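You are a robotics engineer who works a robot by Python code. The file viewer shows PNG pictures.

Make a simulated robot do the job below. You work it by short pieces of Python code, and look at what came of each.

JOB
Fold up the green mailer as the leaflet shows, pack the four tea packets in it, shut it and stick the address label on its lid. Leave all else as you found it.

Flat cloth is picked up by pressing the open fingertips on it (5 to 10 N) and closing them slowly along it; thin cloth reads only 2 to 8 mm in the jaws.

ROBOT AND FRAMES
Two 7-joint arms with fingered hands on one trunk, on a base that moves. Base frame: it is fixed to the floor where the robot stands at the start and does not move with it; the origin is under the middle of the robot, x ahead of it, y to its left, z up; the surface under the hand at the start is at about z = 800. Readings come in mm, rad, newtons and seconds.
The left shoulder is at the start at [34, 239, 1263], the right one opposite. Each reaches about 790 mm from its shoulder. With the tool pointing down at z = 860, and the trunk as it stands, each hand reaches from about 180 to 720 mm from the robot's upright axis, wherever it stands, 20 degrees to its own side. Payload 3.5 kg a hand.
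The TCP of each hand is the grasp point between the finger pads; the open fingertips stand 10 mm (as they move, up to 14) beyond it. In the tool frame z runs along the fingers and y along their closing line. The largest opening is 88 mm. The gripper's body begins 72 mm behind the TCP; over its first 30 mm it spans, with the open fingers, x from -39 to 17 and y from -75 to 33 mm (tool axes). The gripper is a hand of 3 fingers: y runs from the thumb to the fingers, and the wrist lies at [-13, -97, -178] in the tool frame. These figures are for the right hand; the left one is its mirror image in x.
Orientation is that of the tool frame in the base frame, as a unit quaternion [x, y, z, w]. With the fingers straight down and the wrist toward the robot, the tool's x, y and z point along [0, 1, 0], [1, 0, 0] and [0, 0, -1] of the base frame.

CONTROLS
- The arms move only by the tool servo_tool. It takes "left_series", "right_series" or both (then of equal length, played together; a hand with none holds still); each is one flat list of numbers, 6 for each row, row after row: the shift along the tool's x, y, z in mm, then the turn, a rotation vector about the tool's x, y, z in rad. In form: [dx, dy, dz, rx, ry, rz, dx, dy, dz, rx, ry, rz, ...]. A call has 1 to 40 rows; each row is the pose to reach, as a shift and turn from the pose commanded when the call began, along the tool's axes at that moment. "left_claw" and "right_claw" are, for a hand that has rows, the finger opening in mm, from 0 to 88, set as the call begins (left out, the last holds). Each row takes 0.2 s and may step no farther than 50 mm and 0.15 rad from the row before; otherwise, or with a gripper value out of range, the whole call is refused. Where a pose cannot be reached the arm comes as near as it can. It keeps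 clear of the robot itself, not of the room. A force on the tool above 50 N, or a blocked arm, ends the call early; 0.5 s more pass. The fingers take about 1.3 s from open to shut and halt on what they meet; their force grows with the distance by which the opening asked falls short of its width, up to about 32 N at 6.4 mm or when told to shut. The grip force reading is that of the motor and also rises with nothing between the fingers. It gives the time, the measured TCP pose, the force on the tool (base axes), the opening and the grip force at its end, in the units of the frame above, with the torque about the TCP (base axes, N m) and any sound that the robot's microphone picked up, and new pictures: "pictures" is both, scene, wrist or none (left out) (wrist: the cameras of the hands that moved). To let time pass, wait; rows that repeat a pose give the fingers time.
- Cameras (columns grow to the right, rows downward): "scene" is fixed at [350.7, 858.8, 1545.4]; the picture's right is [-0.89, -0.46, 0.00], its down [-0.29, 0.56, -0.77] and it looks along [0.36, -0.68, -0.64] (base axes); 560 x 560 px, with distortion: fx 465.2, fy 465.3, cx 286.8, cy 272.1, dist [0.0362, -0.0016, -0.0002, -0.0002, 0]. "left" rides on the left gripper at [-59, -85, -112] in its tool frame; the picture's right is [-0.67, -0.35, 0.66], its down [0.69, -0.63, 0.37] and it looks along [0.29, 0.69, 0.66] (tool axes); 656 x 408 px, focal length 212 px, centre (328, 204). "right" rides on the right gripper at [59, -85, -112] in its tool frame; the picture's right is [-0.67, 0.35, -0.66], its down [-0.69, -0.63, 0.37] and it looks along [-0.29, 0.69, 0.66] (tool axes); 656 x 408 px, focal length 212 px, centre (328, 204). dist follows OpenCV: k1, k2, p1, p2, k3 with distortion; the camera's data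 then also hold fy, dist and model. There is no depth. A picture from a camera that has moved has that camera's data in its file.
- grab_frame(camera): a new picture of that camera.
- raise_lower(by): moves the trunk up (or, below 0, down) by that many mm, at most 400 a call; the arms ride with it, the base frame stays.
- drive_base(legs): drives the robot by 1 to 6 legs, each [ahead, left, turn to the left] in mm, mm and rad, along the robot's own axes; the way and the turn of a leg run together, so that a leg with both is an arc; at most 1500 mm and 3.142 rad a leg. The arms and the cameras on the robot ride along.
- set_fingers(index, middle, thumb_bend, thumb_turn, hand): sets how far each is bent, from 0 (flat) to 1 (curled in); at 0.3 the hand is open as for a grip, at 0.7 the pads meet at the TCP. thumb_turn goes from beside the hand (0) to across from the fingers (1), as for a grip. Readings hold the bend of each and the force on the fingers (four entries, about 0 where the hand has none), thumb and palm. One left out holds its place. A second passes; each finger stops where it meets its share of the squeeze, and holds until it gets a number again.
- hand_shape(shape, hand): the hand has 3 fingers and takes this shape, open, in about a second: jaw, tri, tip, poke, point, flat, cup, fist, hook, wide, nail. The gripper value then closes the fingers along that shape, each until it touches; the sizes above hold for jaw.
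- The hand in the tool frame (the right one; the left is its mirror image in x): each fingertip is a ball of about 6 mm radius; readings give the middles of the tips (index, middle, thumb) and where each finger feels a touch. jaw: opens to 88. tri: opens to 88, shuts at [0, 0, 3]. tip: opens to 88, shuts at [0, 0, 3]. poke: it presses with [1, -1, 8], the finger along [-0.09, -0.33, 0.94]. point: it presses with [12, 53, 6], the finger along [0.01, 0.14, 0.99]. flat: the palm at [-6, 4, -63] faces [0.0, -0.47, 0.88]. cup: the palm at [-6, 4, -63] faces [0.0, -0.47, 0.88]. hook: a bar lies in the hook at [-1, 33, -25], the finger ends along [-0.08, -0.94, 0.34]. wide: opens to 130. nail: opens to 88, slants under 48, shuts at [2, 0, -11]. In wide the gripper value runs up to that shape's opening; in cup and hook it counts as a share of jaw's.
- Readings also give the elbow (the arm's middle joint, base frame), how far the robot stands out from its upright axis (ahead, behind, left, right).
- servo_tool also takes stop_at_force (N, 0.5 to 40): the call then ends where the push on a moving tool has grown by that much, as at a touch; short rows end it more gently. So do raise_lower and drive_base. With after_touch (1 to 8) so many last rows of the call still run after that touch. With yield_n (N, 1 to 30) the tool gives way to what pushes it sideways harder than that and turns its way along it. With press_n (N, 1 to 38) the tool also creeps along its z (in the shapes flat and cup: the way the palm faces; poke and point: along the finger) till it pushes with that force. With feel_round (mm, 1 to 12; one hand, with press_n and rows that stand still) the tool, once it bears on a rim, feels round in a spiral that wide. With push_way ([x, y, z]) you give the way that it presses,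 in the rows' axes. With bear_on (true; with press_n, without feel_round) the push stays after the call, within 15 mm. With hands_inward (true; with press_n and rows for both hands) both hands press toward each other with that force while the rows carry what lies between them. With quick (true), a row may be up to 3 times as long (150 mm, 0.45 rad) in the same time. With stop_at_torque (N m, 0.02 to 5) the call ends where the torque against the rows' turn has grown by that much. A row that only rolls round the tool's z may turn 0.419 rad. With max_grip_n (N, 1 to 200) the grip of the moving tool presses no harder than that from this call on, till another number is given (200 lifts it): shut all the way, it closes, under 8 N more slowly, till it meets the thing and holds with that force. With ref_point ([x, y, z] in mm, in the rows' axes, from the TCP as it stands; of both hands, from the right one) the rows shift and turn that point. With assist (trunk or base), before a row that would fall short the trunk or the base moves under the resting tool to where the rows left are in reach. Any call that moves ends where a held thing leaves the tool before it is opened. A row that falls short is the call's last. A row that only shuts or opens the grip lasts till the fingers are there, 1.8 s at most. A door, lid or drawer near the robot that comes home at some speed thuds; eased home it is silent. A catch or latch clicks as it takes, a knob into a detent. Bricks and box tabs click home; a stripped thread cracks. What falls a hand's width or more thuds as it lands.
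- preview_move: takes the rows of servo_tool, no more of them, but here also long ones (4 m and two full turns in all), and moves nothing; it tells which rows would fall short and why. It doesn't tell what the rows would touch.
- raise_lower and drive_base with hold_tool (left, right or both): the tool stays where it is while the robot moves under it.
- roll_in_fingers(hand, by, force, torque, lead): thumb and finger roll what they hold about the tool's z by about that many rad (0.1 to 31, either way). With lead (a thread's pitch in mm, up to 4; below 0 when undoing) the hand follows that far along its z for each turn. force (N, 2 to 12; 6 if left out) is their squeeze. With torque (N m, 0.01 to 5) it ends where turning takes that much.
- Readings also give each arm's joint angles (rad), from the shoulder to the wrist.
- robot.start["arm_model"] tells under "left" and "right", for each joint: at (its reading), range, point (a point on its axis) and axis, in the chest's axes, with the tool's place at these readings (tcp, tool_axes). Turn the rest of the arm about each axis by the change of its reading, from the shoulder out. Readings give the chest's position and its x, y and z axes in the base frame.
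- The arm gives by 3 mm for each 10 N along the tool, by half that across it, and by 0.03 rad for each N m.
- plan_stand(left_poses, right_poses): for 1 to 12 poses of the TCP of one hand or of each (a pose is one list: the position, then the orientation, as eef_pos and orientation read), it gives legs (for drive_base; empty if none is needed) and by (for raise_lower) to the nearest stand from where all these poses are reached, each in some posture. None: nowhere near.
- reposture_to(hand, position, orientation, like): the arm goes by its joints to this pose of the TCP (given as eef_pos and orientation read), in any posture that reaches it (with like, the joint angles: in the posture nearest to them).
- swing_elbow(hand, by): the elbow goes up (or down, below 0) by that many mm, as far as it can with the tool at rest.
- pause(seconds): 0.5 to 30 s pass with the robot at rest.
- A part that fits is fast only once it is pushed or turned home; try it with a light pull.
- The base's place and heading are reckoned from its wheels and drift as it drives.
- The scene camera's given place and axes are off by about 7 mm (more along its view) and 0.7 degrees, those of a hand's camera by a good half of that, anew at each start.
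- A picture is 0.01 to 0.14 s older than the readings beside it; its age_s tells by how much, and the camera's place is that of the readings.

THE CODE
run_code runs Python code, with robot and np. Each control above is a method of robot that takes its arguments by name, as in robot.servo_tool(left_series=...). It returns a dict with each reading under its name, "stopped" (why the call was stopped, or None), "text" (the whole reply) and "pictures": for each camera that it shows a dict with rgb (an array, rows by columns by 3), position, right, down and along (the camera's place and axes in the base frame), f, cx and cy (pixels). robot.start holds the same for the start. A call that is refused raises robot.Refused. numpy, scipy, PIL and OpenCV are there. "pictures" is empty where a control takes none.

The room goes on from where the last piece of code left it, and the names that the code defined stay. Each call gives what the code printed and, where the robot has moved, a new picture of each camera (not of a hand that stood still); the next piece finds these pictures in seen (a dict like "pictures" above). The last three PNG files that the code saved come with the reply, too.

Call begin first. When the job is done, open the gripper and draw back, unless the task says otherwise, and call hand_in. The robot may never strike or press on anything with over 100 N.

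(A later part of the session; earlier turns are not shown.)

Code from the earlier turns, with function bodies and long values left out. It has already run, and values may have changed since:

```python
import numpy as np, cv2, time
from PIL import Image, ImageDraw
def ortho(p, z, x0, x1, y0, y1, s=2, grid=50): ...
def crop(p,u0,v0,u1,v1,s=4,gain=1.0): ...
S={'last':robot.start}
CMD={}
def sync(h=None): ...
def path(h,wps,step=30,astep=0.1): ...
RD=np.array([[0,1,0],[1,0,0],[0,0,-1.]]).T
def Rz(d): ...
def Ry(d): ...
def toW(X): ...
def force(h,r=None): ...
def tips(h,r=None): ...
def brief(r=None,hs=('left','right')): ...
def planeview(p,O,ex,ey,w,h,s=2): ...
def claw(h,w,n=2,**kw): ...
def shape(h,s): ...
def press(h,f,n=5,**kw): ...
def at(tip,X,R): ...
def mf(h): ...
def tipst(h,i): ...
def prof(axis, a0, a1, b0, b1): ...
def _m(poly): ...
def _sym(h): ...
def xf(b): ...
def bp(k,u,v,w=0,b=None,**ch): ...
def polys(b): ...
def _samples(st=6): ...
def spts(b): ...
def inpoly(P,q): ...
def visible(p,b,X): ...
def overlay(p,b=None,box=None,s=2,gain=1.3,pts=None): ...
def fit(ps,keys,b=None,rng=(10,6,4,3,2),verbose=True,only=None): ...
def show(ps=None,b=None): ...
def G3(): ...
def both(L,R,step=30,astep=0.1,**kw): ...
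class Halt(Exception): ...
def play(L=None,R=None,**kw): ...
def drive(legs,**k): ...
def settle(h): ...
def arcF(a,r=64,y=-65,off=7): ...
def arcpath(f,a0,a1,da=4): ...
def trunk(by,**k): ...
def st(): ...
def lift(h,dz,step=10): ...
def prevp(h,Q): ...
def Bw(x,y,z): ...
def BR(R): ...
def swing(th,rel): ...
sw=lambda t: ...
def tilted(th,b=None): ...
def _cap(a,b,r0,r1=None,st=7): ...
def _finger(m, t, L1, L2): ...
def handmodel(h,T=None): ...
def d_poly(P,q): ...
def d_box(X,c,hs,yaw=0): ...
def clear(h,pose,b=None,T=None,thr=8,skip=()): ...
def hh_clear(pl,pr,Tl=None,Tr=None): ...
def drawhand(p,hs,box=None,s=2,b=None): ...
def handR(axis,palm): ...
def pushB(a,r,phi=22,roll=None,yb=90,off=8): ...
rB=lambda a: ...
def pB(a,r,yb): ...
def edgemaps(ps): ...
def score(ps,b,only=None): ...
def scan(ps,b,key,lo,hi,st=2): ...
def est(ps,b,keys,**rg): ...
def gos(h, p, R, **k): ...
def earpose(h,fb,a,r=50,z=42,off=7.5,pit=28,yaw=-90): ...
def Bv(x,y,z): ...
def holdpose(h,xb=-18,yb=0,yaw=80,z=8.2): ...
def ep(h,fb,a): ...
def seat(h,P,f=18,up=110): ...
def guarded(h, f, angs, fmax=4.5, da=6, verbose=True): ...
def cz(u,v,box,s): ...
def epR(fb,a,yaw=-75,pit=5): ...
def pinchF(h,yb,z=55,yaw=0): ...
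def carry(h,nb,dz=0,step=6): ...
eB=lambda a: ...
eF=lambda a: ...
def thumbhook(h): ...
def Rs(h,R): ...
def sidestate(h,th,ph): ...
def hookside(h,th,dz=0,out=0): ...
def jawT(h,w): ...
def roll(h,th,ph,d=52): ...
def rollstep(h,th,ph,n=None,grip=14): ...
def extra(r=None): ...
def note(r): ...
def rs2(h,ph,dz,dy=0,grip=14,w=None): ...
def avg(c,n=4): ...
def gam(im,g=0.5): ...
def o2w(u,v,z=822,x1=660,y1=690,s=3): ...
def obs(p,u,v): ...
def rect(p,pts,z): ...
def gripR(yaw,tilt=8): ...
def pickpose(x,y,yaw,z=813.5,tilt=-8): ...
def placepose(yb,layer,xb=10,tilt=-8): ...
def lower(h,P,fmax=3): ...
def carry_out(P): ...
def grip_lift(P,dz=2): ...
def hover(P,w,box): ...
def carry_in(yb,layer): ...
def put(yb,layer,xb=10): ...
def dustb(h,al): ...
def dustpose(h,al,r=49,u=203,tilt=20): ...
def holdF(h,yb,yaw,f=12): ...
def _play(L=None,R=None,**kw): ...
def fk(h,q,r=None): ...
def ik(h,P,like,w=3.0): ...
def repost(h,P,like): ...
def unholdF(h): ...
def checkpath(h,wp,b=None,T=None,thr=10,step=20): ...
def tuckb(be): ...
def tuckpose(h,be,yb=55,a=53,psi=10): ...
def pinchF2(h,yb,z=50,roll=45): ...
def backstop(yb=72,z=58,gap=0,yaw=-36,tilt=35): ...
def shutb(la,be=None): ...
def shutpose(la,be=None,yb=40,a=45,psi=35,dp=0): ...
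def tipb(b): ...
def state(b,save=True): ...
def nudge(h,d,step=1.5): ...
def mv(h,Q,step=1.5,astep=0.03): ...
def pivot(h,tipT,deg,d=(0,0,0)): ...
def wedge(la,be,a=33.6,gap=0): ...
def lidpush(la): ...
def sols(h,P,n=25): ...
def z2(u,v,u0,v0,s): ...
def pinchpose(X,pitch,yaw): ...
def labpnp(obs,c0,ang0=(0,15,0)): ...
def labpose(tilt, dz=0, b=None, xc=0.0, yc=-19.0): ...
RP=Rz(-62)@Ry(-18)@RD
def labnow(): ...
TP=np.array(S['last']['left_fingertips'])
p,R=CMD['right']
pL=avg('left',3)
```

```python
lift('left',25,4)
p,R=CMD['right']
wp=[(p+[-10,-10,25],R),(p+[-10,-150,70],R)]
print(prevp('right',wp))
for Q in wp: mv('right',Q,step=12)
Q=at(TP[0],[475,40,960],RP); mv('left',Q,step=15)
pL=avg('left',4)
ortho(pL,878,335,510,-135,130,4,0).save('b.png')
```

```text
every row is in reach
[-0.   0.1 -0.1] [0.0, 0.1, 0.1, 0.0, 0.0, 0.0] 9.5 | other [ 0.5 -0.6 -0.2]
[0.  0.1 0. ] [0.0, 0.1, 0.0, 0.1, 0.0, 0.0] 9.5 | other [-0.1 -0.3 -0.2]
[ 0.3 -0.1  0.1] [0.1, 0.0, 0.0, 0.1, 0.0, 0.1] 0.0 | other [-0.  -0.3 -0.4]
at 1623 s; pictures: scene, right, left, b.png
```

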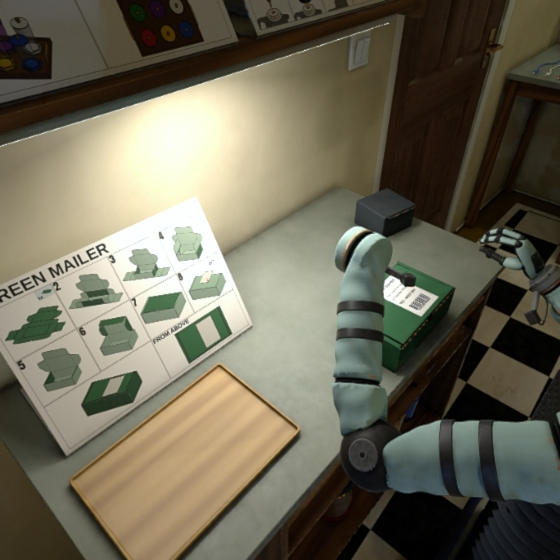

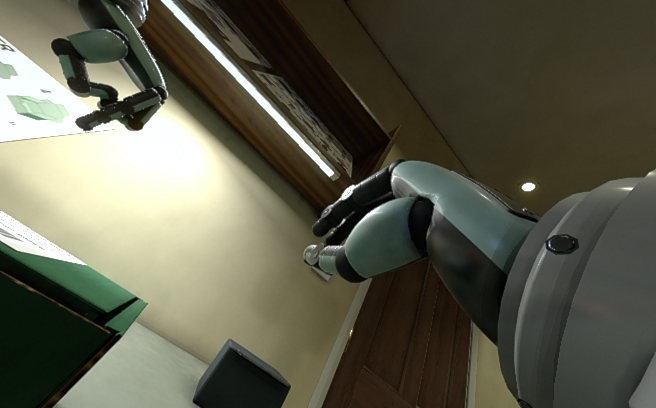

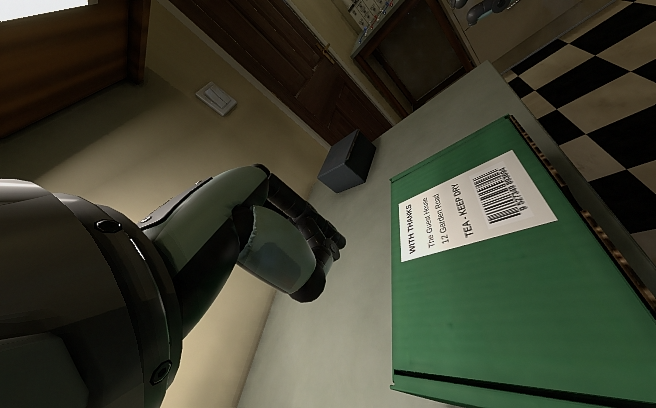

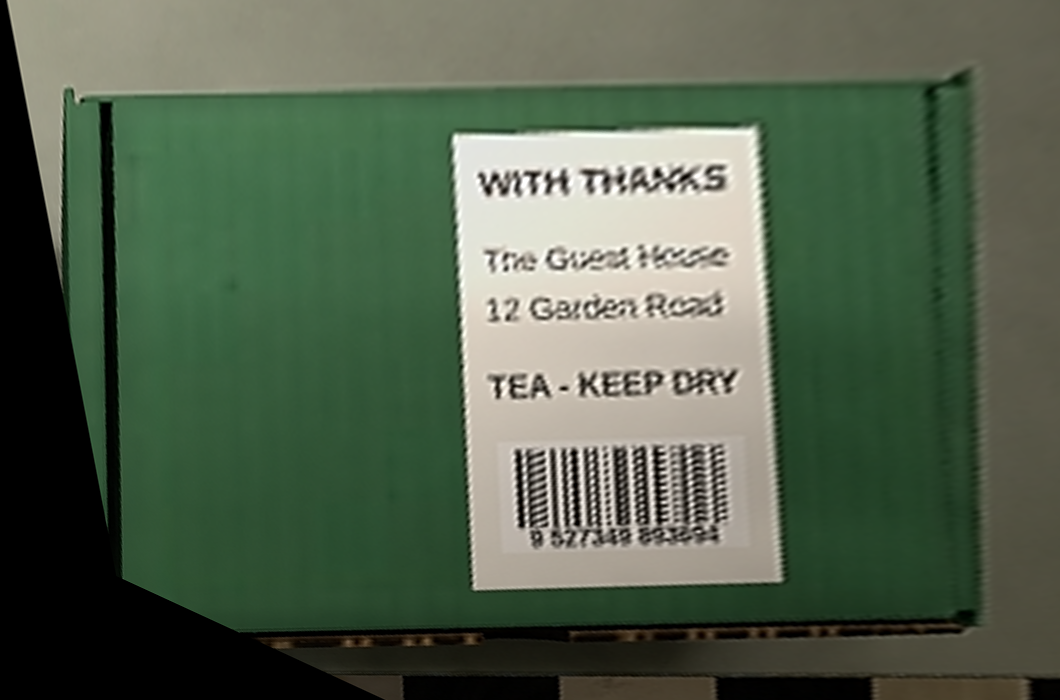

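```python
VIEW=CMD['left']
def touch(X,f=0.7,z0=888):
    mv('left',at(TP[0],[X[0],X[1],z0+12],RP),step=12); mv('left',at(TP[0],[X[0],X[1],z0],RP),step=4)
    p,R=CMD['left']
    for dz in np.arange(2,12,0.8):
        _play(L=[(p+[0,0,-dz],R)]*2); ff=S['last']['left_finger forces'][0]
        if ff>f: break
    print('touch',tips('left')[0],ff)
touch([422,-24])
p,R=CMD['left']; t0=tips('left')[0]
for dy in (2,4,5):
    mv('left',(p+[0,dy,0],R),step=0.7); print('   ',tips('left')[0]-t0)
    if (tips('left')[0]-t0)[1]>3.5: break
lift('left',20,4); mv('left',VIEW,step=15)
pL=avg('left',4)
ortho(pL,878,335,510,-135,130,4,0).save('b.png')
```

```text
[-0.1 -0.1 -0.1] [0.0, 0.0, 0.0, 0.1, 0.0, 0.1] 0.0 | other [ 0.9 -0.1  0.4]
[-0.2  0.3  0.3] [0.0, 0.0, 0.0, 0.1, 0.1, 0.1] 0.0 | other [-0.8  0.2 -0.5]
touch [420.1 -25.2 881.8] 1.2
[-0.5 -0.3  0.8] [1.1, 0.0, 0.1, 0.1, 0.0, 0.0] 0.0 | other [ 0.6 -0.9 -0.6]
    [-1.   3.6  2.5]
[ 0.  -0.4 -0.2] [0.1, 0.1, 0.1, 0.0, 0.1, 0.1] 0.0 | other [0.3 0.6 0. ]
at 1636 s; pictures: scene, b.png
```

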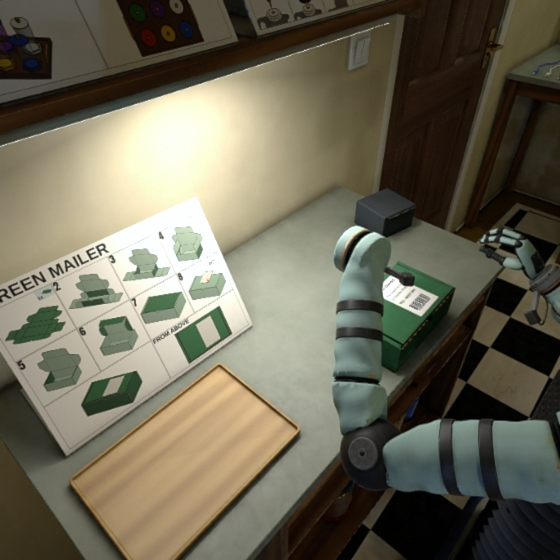

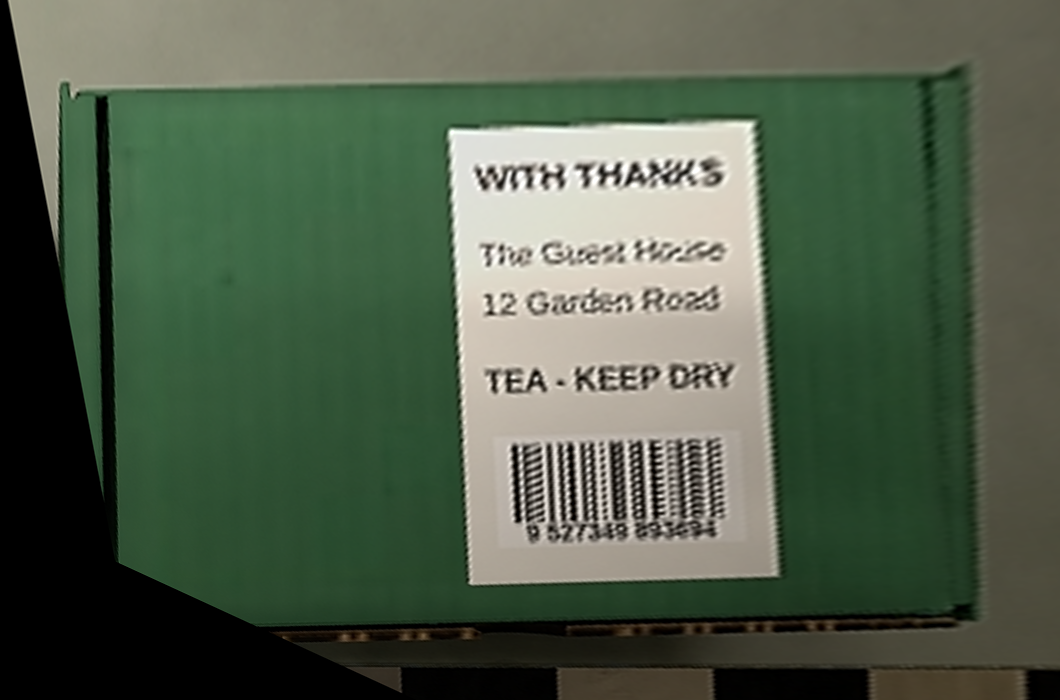

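```python
touch([422,-24],f=1.0)
p,R=CMD['left']; t0=tips('left')[0]
for dy in (2,4,6):
    mv('left',(p+[0,dy,0],R),step=0.7); print('   ',tips('left')[0]-t0)
lift('left',20,4); mv('left',VIEW,step=15)
pL=avg('left',4)
ortho(pL,878,335,510,-135,130,4,0).save('b.png')
```

```text
[ 0.  -0.2  0. ] [0.1, 0.0, 0.0, 0.0, 0.1, 0.0] 0.0 | other [-0.7  0.7 -0.1]
[-0.2  0.1 -0.2] [0.0, 0.1, 0.0, 0.0, 0.1, 0.1] 0.0 | other [ 0.9 -0.1 -1.7]
touch [421.2 -22.4 882.2] 1.6
[ 0.4 -0.3  0.2] [0.5, 0.0, 0.1, 0.1, 0.0, 0.1] 0.0 | other [ 0.4 -0.7  0.6]
    [-0.8  0.4  1.2]
[-0.6 -0.4  1.1] [0.7, 0.0, 0.0, 0.0, 0.0, 0.0] 0.0 | other [ 0.4  0.1 -0.2]
    [ 0.6 -1.2  1.2]
[ 0.6 -0.3  1.4] [1.6, 0.0, 0.0, 0.0, 0.0, 0.0] 0.0 | other [-1.1  0.2  0.2]
    [0.2 4.5 0.2]
[ 0.1 -0.1 -0.4] [0.0, 0.0, 0.0, 0.0, 0.0, 0.0] 0.0 | other [0.5 0.4 0.3]
at 1651 s; pictures: scene, b.png
```

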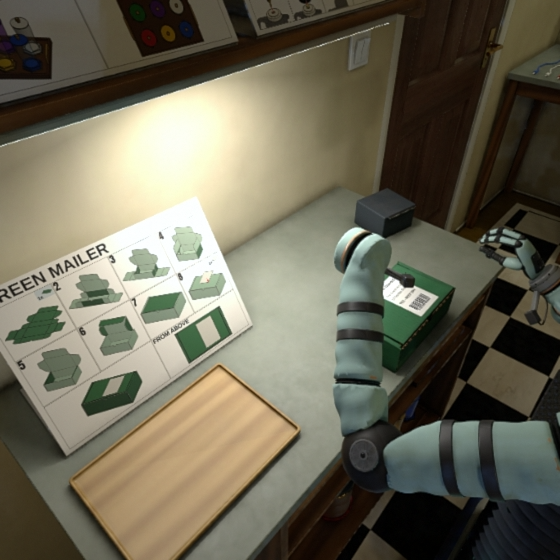

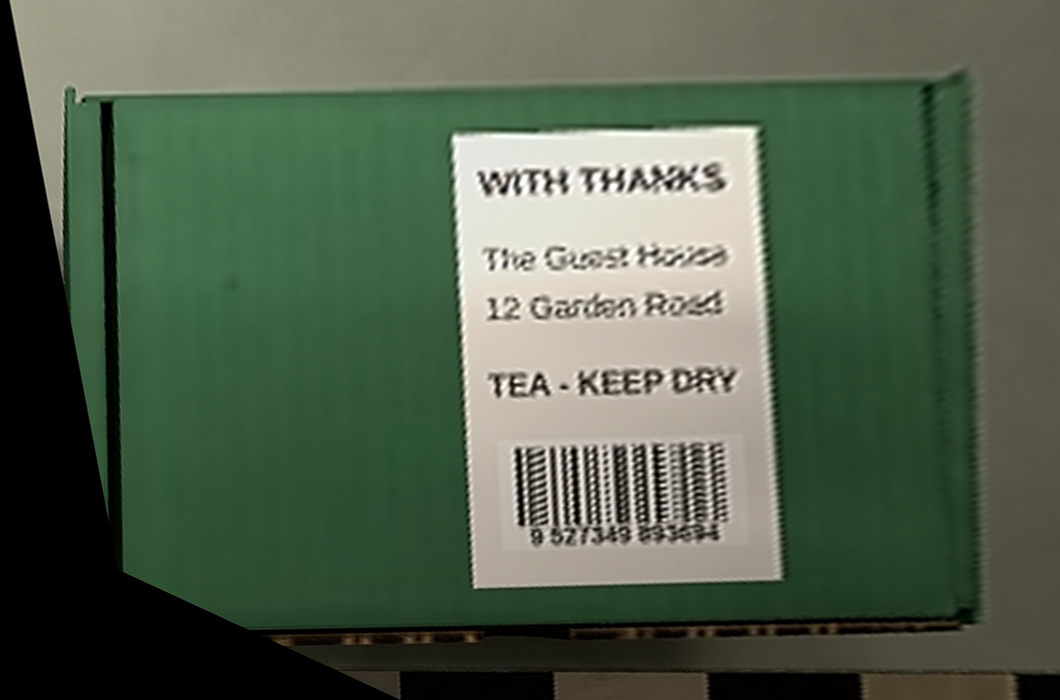

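```python
LCW=np.array([421.8,-24.2]); Rl2=Rz(1.8)[:2,:2]
def lw(u,v): return LCW+Rl2@np.array([u,v])
pts=[(0,0)]+[(u,v) for i,u in enumerate((46,23,0,-23,-46)) for v in ((27,0,-27) if i%2==0 else (-27,0,27)) if (u,v)!=(0,0)]
for u,v in pts:
    X=lw(u,v)
    gos('left',*at(TP[0],[X[0],X[1],894],RP),step=12)
    gos('left',*at(TP[0],[X[0],X[1],884],RP),step=4)
    r=_play(L=[CMD['left']]*8,press_n=6)
    print((u,v),tips('left')[0],force('left'),S['last']['left_finger forces'][0],r['stopped'])
    sync('left'); p,R=CMD['left']; gos('left',p+[0,0,13],R,step=5)
```

```text
(0, 0) [420.8 -22.1 881.3] [ 0.9 -2.4  6.2] 6.6 None
(46, 27) [464.6   2.6 880.2] [ 0.5 -0.6  5.8] 5.3 None
(46, 0) [468.8 -19.3 881.7] [-1.7  0.6  7.1] 6.4 None
(46, -27) [468.  -50.1 882.6] [-1.3  1.9  6.4] 5.7 None
(23, -27) [446.4 -50.6 878.5] [ 0.4 -0.2  4.5] 5.0 None
(23, 0) [444.8 -25.6 880.7] [ 0.8 -1.1  6.2] 6.0 None
(23, 27) [444.7   6.4 880.2] [ 0.5 -1.2  6.6] 6.4 None
(0, 27) [421.9   3.3 878.5] [-0.4  0.5  6. ] 6.8 None
(0, -27) [421.4 -54.  878.9] [-0.8 -0.2  6.7] 6.4 None
(-23, -27) [398.8 -50.7 878.9] [-1.7  0.6  6.5] 6.4 None
(-23, 0) [400.  -23.5 878.5] [ 1.2 -1.1  5.9] 6.6 None
(-23, 27) [397.7   1.  879.1] [-0.7 -0.3  5.9] 6.1 None
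(-46, 27) [374.3   3.4 876.7] [-1.   0.1  5.3] 5.3 None
(-46, 0) [376.3 -26.9 877.8] [ 0.4 -1.   6.1] 6.1 None
(-46, -27) [377.3 -55.1 877.9] [-0.5 -1.3  7.1] 6.6 None
at 1726 s; pictures: scene, left
```

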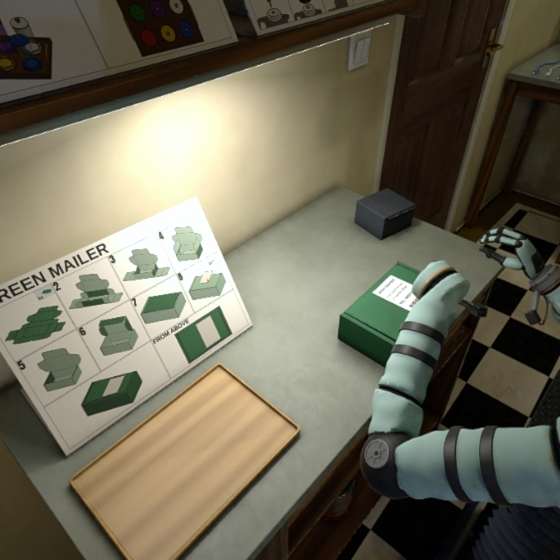

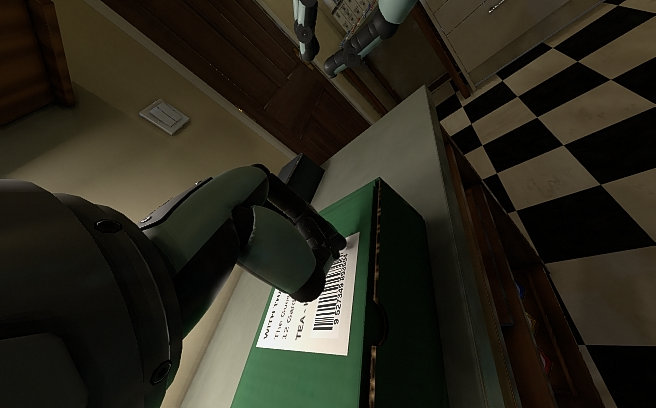

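```python
for i,u in enumerate((-36,-12,12,36)):
    v0=-30 if i%2==0 else 30
    A_,B_=lw(u,v0),lw(u,-v0)
    gos('left',*at(TP[0],[A_[0],A_[1],894],RP),step=12)
    gos('left',*at(TP[0],[A_[0],A_[1],882.5],RP),step=4)
    Q=[CMD['left']]*4+path('left',[at(TP[0],[B_[0],B_[1],882.5],RP)],5)
    r=_play(L=Q,press_n=4.5)
    print(u,tips('left')[0],force('left'),S['last']['left_finger forces'][0],r['stopped'])
    sync('left'); p,R=CMD['left']; gos('left',p+[0,0,13],R,step=5)
mv('left',VIEW,step=15)
pL=avg('left',4)
ortho(pL,878,335,510,-135,130,4,0).save('b.png')
```

```text
-36 [385.9   3.8 878.3] [-0.2 -1.8  2.6] 3.4 None
-12 [410.3 -51.3 878.6] [-1.3  2.3  5.8] 5.1 None
12 [431.2   9.3 878.7] [-1.3 -1.5  3.8] 4.0 None
36 [462.6 -54.  878.8] [-0.3  1.8  3.4] 3.3 None
[-0.1  0.3  0.1] [0.1, 0.0, 0.1, 0.0, 0.0, 0.1] 0.0 | other [-0.   0.8 -0.8]
at 1755 s; pictures: scene, left, b.png
```

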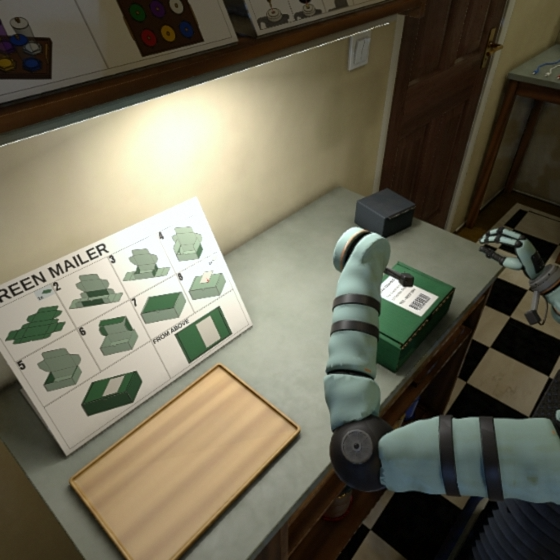

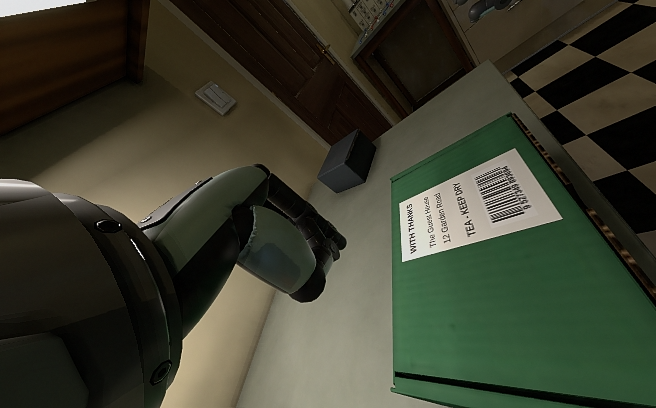

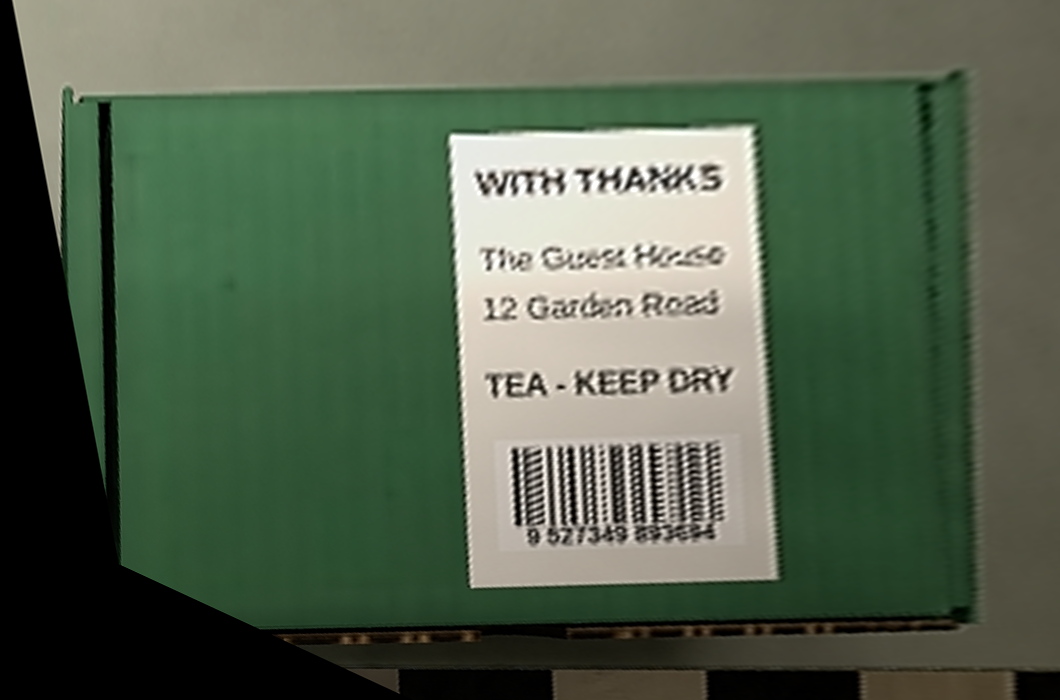

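```python
Rs_=Rz(-75)@Ry(-60)@RD
wp=[(np.array([470,150,965.]),Rz(-68)@Ry(-40)@RD),(np.array([480,170,900.]),Rs_)]
if checkpath('left',wp,T=TP,thr=20):
    for Q in wp: mv('left',Q,step=15,astep=0.06)
    pa=avg('left',4); note(robot.pause(seconds=30)); pb=avg('left',4); print(pb['position'],toW(S['last']['left_elbow']))
    ims=[]
    for p in (pa,pb):
        im=planeview(p,Bw(85,101.5,92),Bv(-1,0,0),[0,0,-1],170,40,6)
        a=np.array(im).astype(float); ims.append((255*(a/255)**(1/1.8)).astype(np.uint8))
    im=Image.fromarray(np.vstack(ims)); d=ImageDraw.Draw(im)
    for k in (0,240):
        for z in range(60,92,5): d.line([0,k+(92-z)*6,25,k+(92-z)*6],fill=(255,255,0)); d.text((28,k+(92-z)*6-5),str(z),fill=(255,255,0)); d.line([990,k+(92-z)*6,1020,k+(92-z)*6],fill=(255,255,0))
    im.save('a.png')
```

```text
[ 0.3 -0.1 -0.1] [0.0, 0.0, 0.1, 0.1, 0.1, 0.1] 0.0 | other [ 0.1 -0.5 -0.2]
[-0.1  0.1 -0. ] [0.1, 0.1, 0.1, 0.1, 0.0, 0.1] 0.0 | other [-0.1 -0.2  0.6]
[388.2 292.4 881.1] [157.5 377.2 866.8]
at 1791 s; pictures: scene, left, a.png
```

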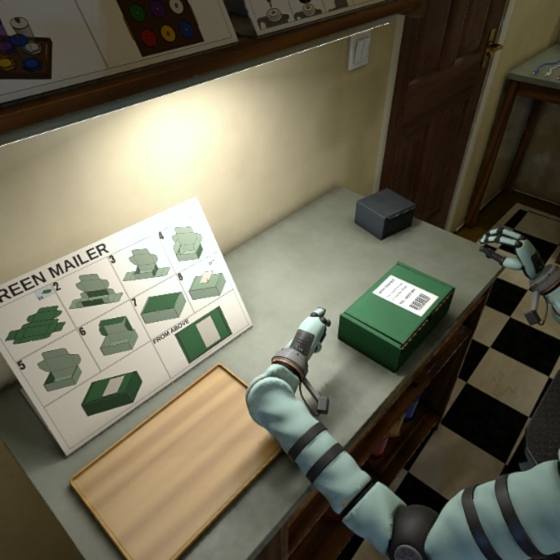

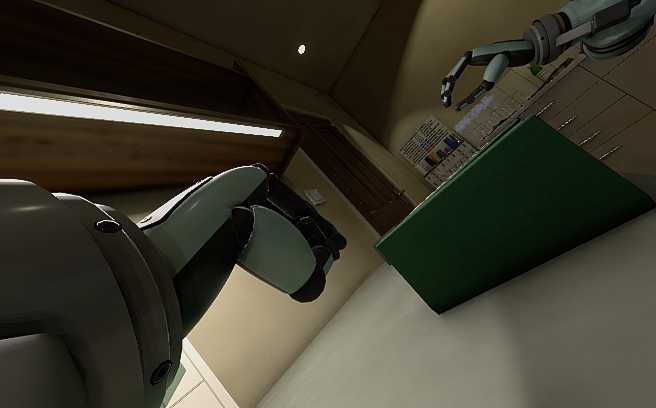

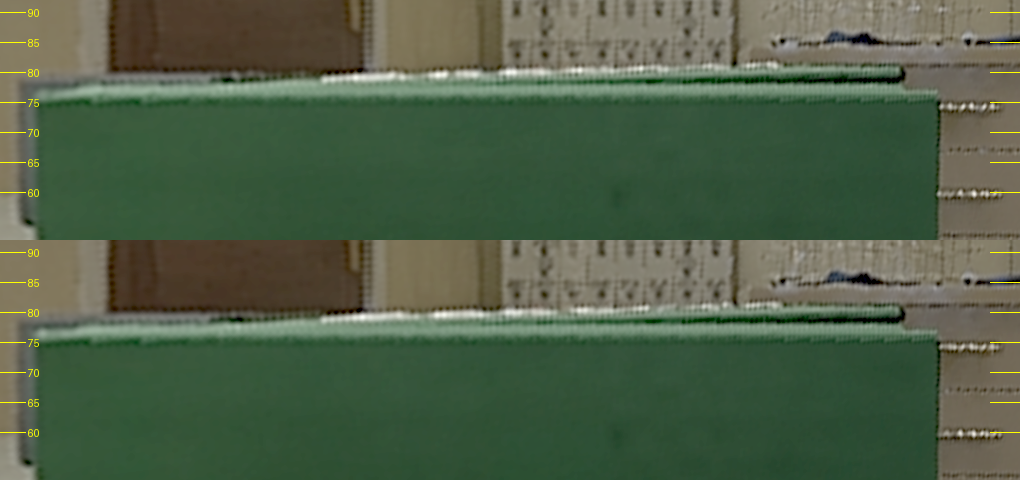

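```python
for i in range(3): shape('right','poke')
TPr=np.array(S['last']['right_fingertips']); print(TPr)
RPr=Rz(40)@Ry(-25)@RD
Xp=Bw(-56,25,0)
wp=[at(TPr[0],[365,-130,975],Rz(20)@Ry(-50)@RD),at(TPr[0],[Xp[0],Xp[1],930],RPr),at(TPr[0],[Xp[0],Xp[1],892],RPr)]
ok=checkpath('right',wp,T=TPr,thr=8); print(ok)
if ok:
    for Q in wp: mv('right',Q,step=12,astep=0.06)
    print(tips('right')[0],toW(S['last']['right_elbow']))
def sideview():
    im=planeview(avg('left',3),Bw(85,101.5,88),Bv(-1,0,0),[0,0,-1],170,24,6)
    a=np.array(im).astype(float); return (255*(a/255)**(1/1.8)).astype(np.uint8)
```

```text
[[  1.9   1.1   3.7]
 [ -7.1  -3.2 -40.6]
 [  4.6  -3.7 -34.3]]
   right hand would fall short: row 1, 2, 3 (row 1: joint 4 at its end (1 is at the shoulder); short by 45.0 mm and 0.593 rad; another posture of the arm reaches the last pose; with assist the robot looks for a place from which the rows are in reach)
False
at 1794 s; pictures: scene, right
```

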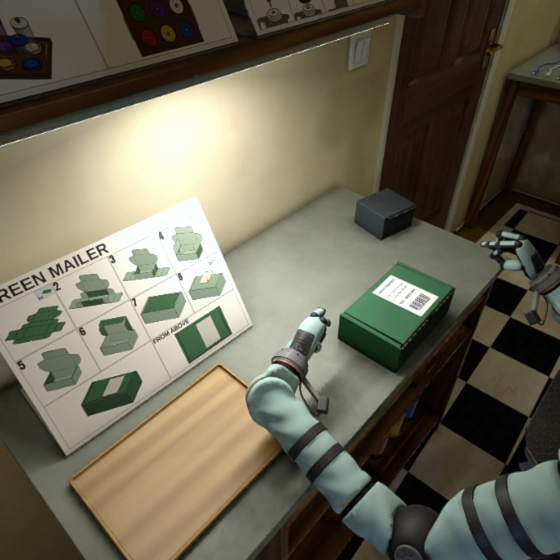

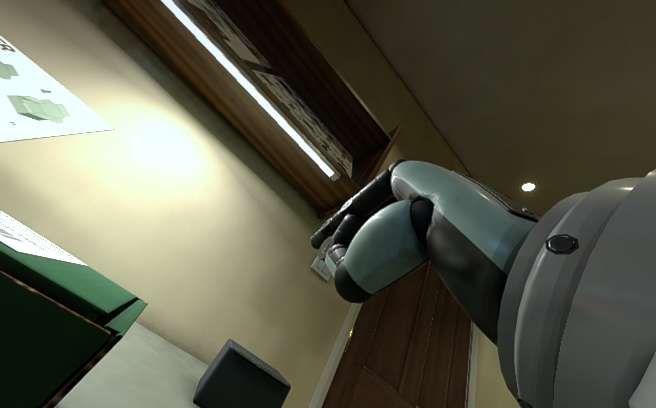

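```python
RPr=Rz(45)@Ry(-20)@RD
wp=[(np.array([440,-130,975.]),CMD['right'][1]),at(TPr[0],[440,-30,965],Rz(30)@Ry(-45)@RD),at(TPr[0],[Xp[0]+10,Xp[1],930],RPr),at(TPr[0],[Xp[0],Xp[1],892],RPr)]
ok=checkpath('right',wp,T=TPr,thr=8); print(ok)
if ok:
    for Q in wp: mv('right',Q,step=12,astep=0.06)
    print(tips('right')[0],toW(S['last']['right_elbow']),S['last']['right_joint angles'])
```

```text
True
[0.2 0.2 0.2] [0.0, 0.0, 0.1, 0.0, 0.0, 0.0] 0.0 | other [-0.3 -0.6 -0.2]
[ 0.1  0.3 -0.2] [0.0, 0.0, 0.1, 0.0, 0.0, 0.0] 0.0 | other [ 0.1 -0.5  0.1]
[-0.2 -0.3  0.2] [0.0, 0.0, 0.0, 0.0, 0.1, 0.0] 0.0 | other [-0.7  0.3  0. ]
[-0.2  0.  -0.1] [0.0, 0.0, 0.1, 0.0, 0.0, 0.0] 0.0 | other [-0.2  0.4  0.1]
[367.3  21.  891.4] [ 254.6 -380.7  988.9] [1.162, 0.806, -1.04, 2.292, 0.841, -1.312, 1.328]
at 1805 s; pictures: scene, right
```

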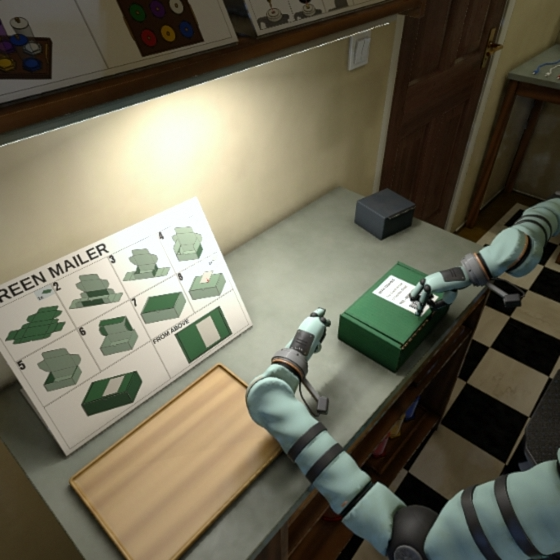

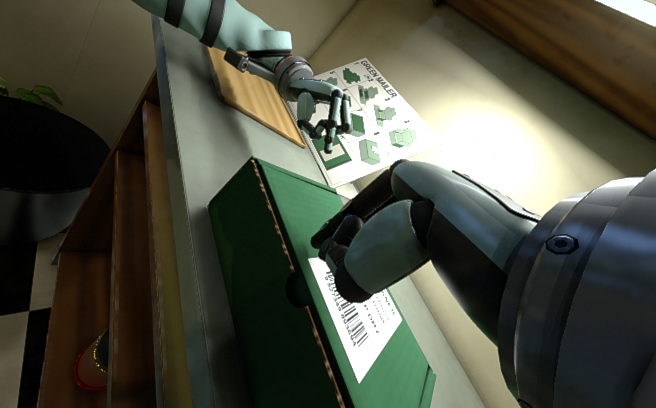

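```python
p,R=CMD['right']; ims=[sideview()]
for dz in np.arange(4,22,1.0):
    _play(R=[(p+[0,0,-dz],R)]*2); ff=S['last']['right_finger forces'][0]
    print(dz,tips('right')[0],ff)
    if ff>7: break
ims.append(sideview()); note(robot.pause(seconds=20)); print('held',S['last']['right_finger forces'][0])
for d in np.arange(dz-0.6,3,-0.6):
    _play(R=[(p+[0,0,-d],R)]*2); print('  up %.1f'%d,'%.1f'%tips('right')[0][2],S['last']['right_finger forces'][0],end=';')
ims.append(sideview()); note(robot.pause(seconds=15)); ims.append(sideview())
Image.fromarray(np.vstack(ims)).save('a.png')
```

```text
4.0 [367.2  21.1 887.3] 0.0
5.0 [369.1  23.  885.9] 0.0
6.0 [368.8  23.4 885.4] 0.0
7.0 [369.2  22.8 883.2] 0.3
8.0 [369.2  23.  882.8] 0.8
9.0 [367.9  22.9 881.4] 1.0
10.0 [367.   23.3 880.9] 1.0
11.0 [367.   22.7 879.6] 1.1
12.0 [367.   22.6 879.6] 0.7
13.0 [365.7  20.9 878.3] 1.1
14.0 [365.3  20.9 876.9] 1.1
15.0 [365.3  20.8 876.8] 0.8
16.0 [365.1  20.9 876.6] 1.6
17.0 [368.   20.  876.5] 2.9
18.0 [367.1  22.3 876.3] 7.4
held 7.0
  up 17.4 877.0 6.5;  up 16.8 877.4 6.9;  up 16.2 876.8 4.1;  up 15.6 877.2 1.4;  up 15.0 877.8 1.4;  up 14.4 878.6 0.2;  up 13.8 879.2 0.2;  up 13.2 879.1 0.3;  up 12.6 878.5 0.2;  up 12.0 878.5 0.2;  up 11.4 880.2 0.2;  up 10.8 879.7 0.2;  up 10.2 882.5 0.2;  up 9.6 882.4 0.2;  up 9.0 883.6 0.2;  up 8.4 883.6 0.3;  up 7.8 884.0 0.1;  up 7.2 883.6 0.0;  up 6.6 884.8 0.0;  up 6.0 885.3 0.0;  up 5.4 886.5 0.1;  up 4.8 886.8 0.1;  up 4.2 887.3 0.0;  up 3.6 888.4 0.0;
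at 1863 s; pictures: scene, a.png
```

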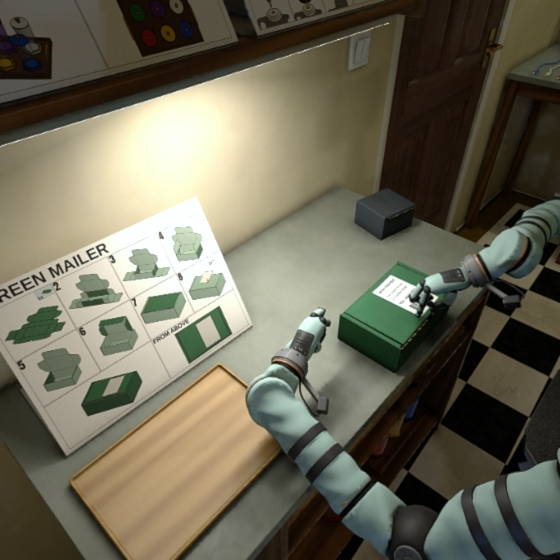

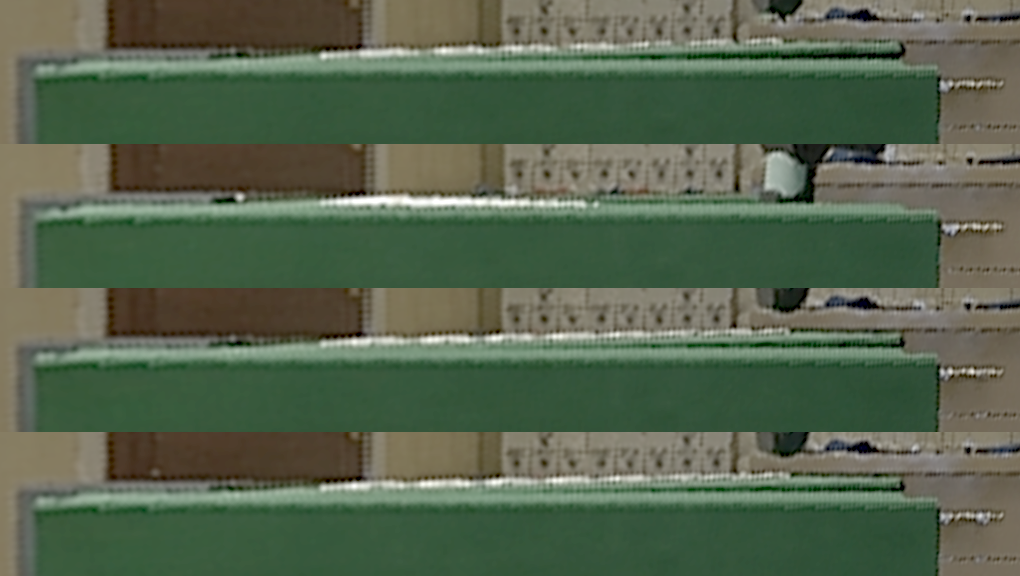

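```python
p,R=CMD['right']
wpR=[(p+[0,0,60],R),(np.array([430,-150,1000.]),Rz(20)@Ry(-35)@RD),(np.array([420,-300,1020.]),Ry(-40)@RD)]
if checkpath('right',wpR,T=TPr,thr=5):
    for Q in wpR: mv('right',Q,step=20,astep=0.08)
p,R=CMD['left']
wpL=[(p+[0,20,80],R),(np.array([420,300,1020.]),Rz(-15)@Ry(-40)@RD)]
if checkpath('left',wpL,T=TP,thr=10):
    for Q in wpL: mv('left',Q,step=20,astep=0.08)
for h in ('left','right'):
    for i in range(2): shape(h,'jaw')
    claw(h,88,5)
brief()
a0=robot.start['pictures']['scene']['rgb']; a1=avg('scene',3)['rgb']
Image.fromarray(np.hstack([a0,a1]).astype(np.uint8)).resize((1680,840),Image.BICUBIC).save('a.png')
crop(avg('scene',4),325,245,475,385,6,1.3).save('b.png')
```

```text
[ 0.3  0.  -0.1] [0.0, 0.0, 0.0, 0.0, 0.0, 0.0] 0.0 | other [ 0.5  0.5 -0.6]
[ 0.1 -0.   0.4] [0.0, 0.0, 0.0, 0.0, 0.1, 0.1] 0.0 | other [-0.3  0.   1. ]
[-0.  -0.  -0.2] [0.0, 0.0, 0.0, 0.0, 0.1, 0.0] 0.0 | other [-0.5 -0.1 -0.1]
[ 0.  -0.3  0. ] [0.0, 0.0, 0.0, 0.0, 0.0, 0.1] 0.0 | other [-0.4 -0.4  0.3]
[-0.2  0.2  0.1] [0.0, 0.0, 0.0, 0.0, 0.1, 0.1] 0.0 | other [-0.9 -0.2 -0.9]
t 1881.0 stop=None
  left p=[ 421.9  300.  1019.1] F=[0.3 0.6 0.6] w=87.2 g=0.1 ff=[0.  0.1 0.1 0.1 0.  0. ]
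  right p=[ 421.9 -299.2 1021.2] F=[ 0.6 -0.4 -0.5] w=86.3 g=0.1 ff=[0.1 0.  0.  0.  0.1 0. ]
at 1881 s; pictures: scene, right, left, a.png, b.png
```

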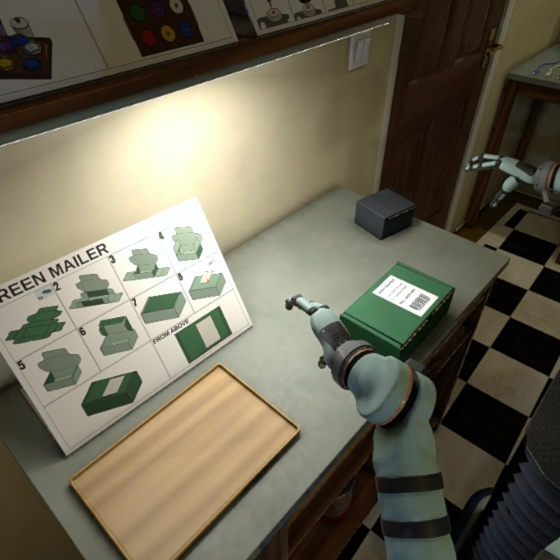

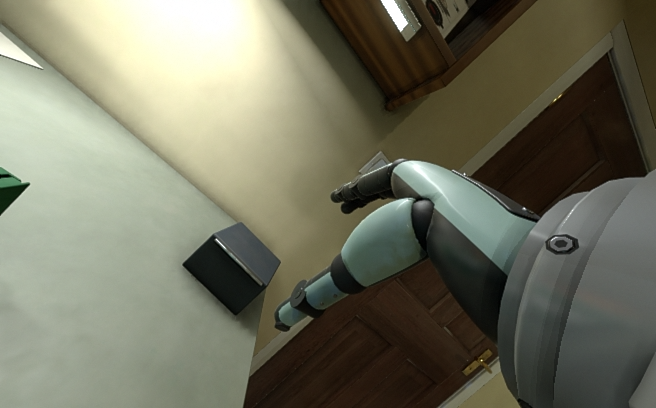

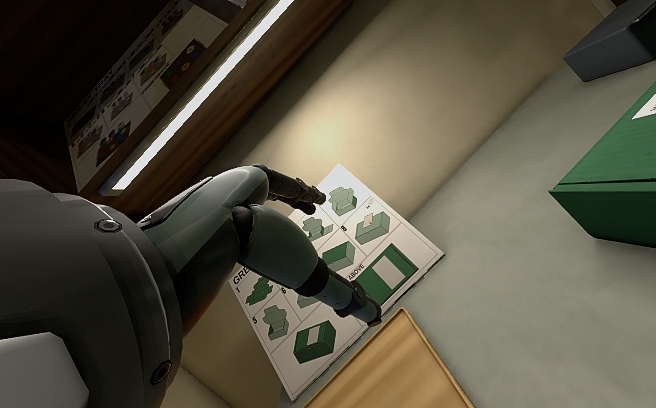

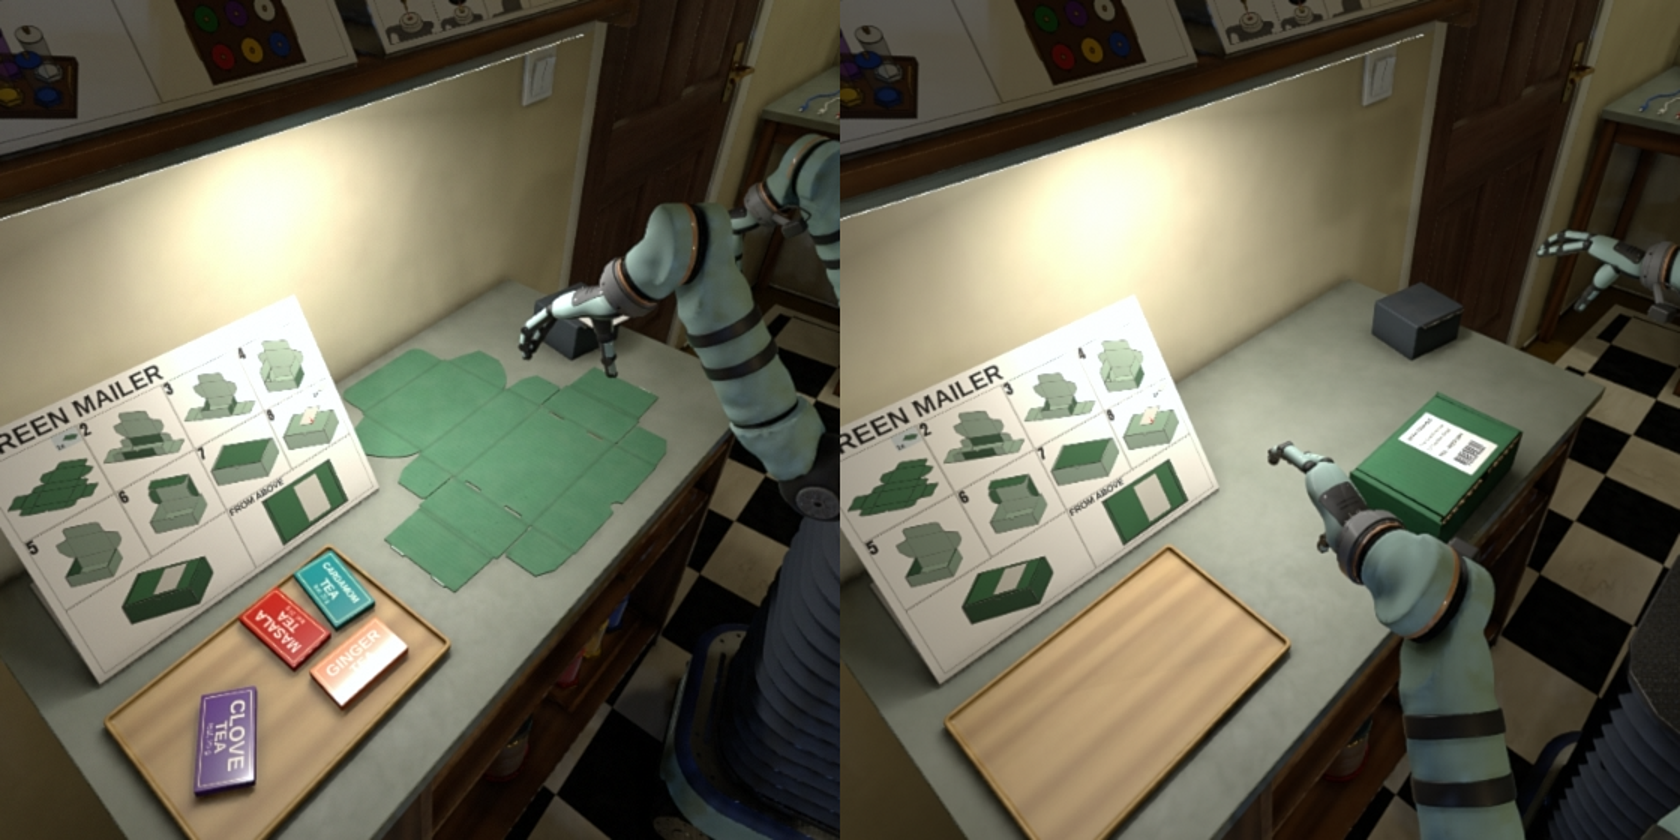

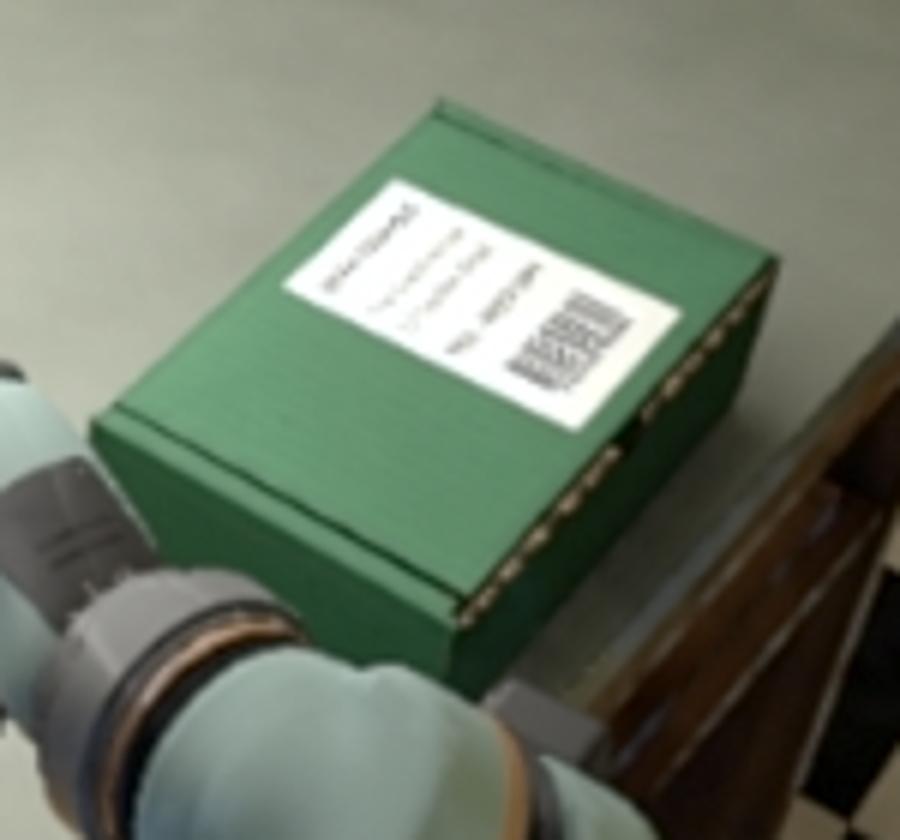

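Request:
hand_in()

```text
Handed in.
```

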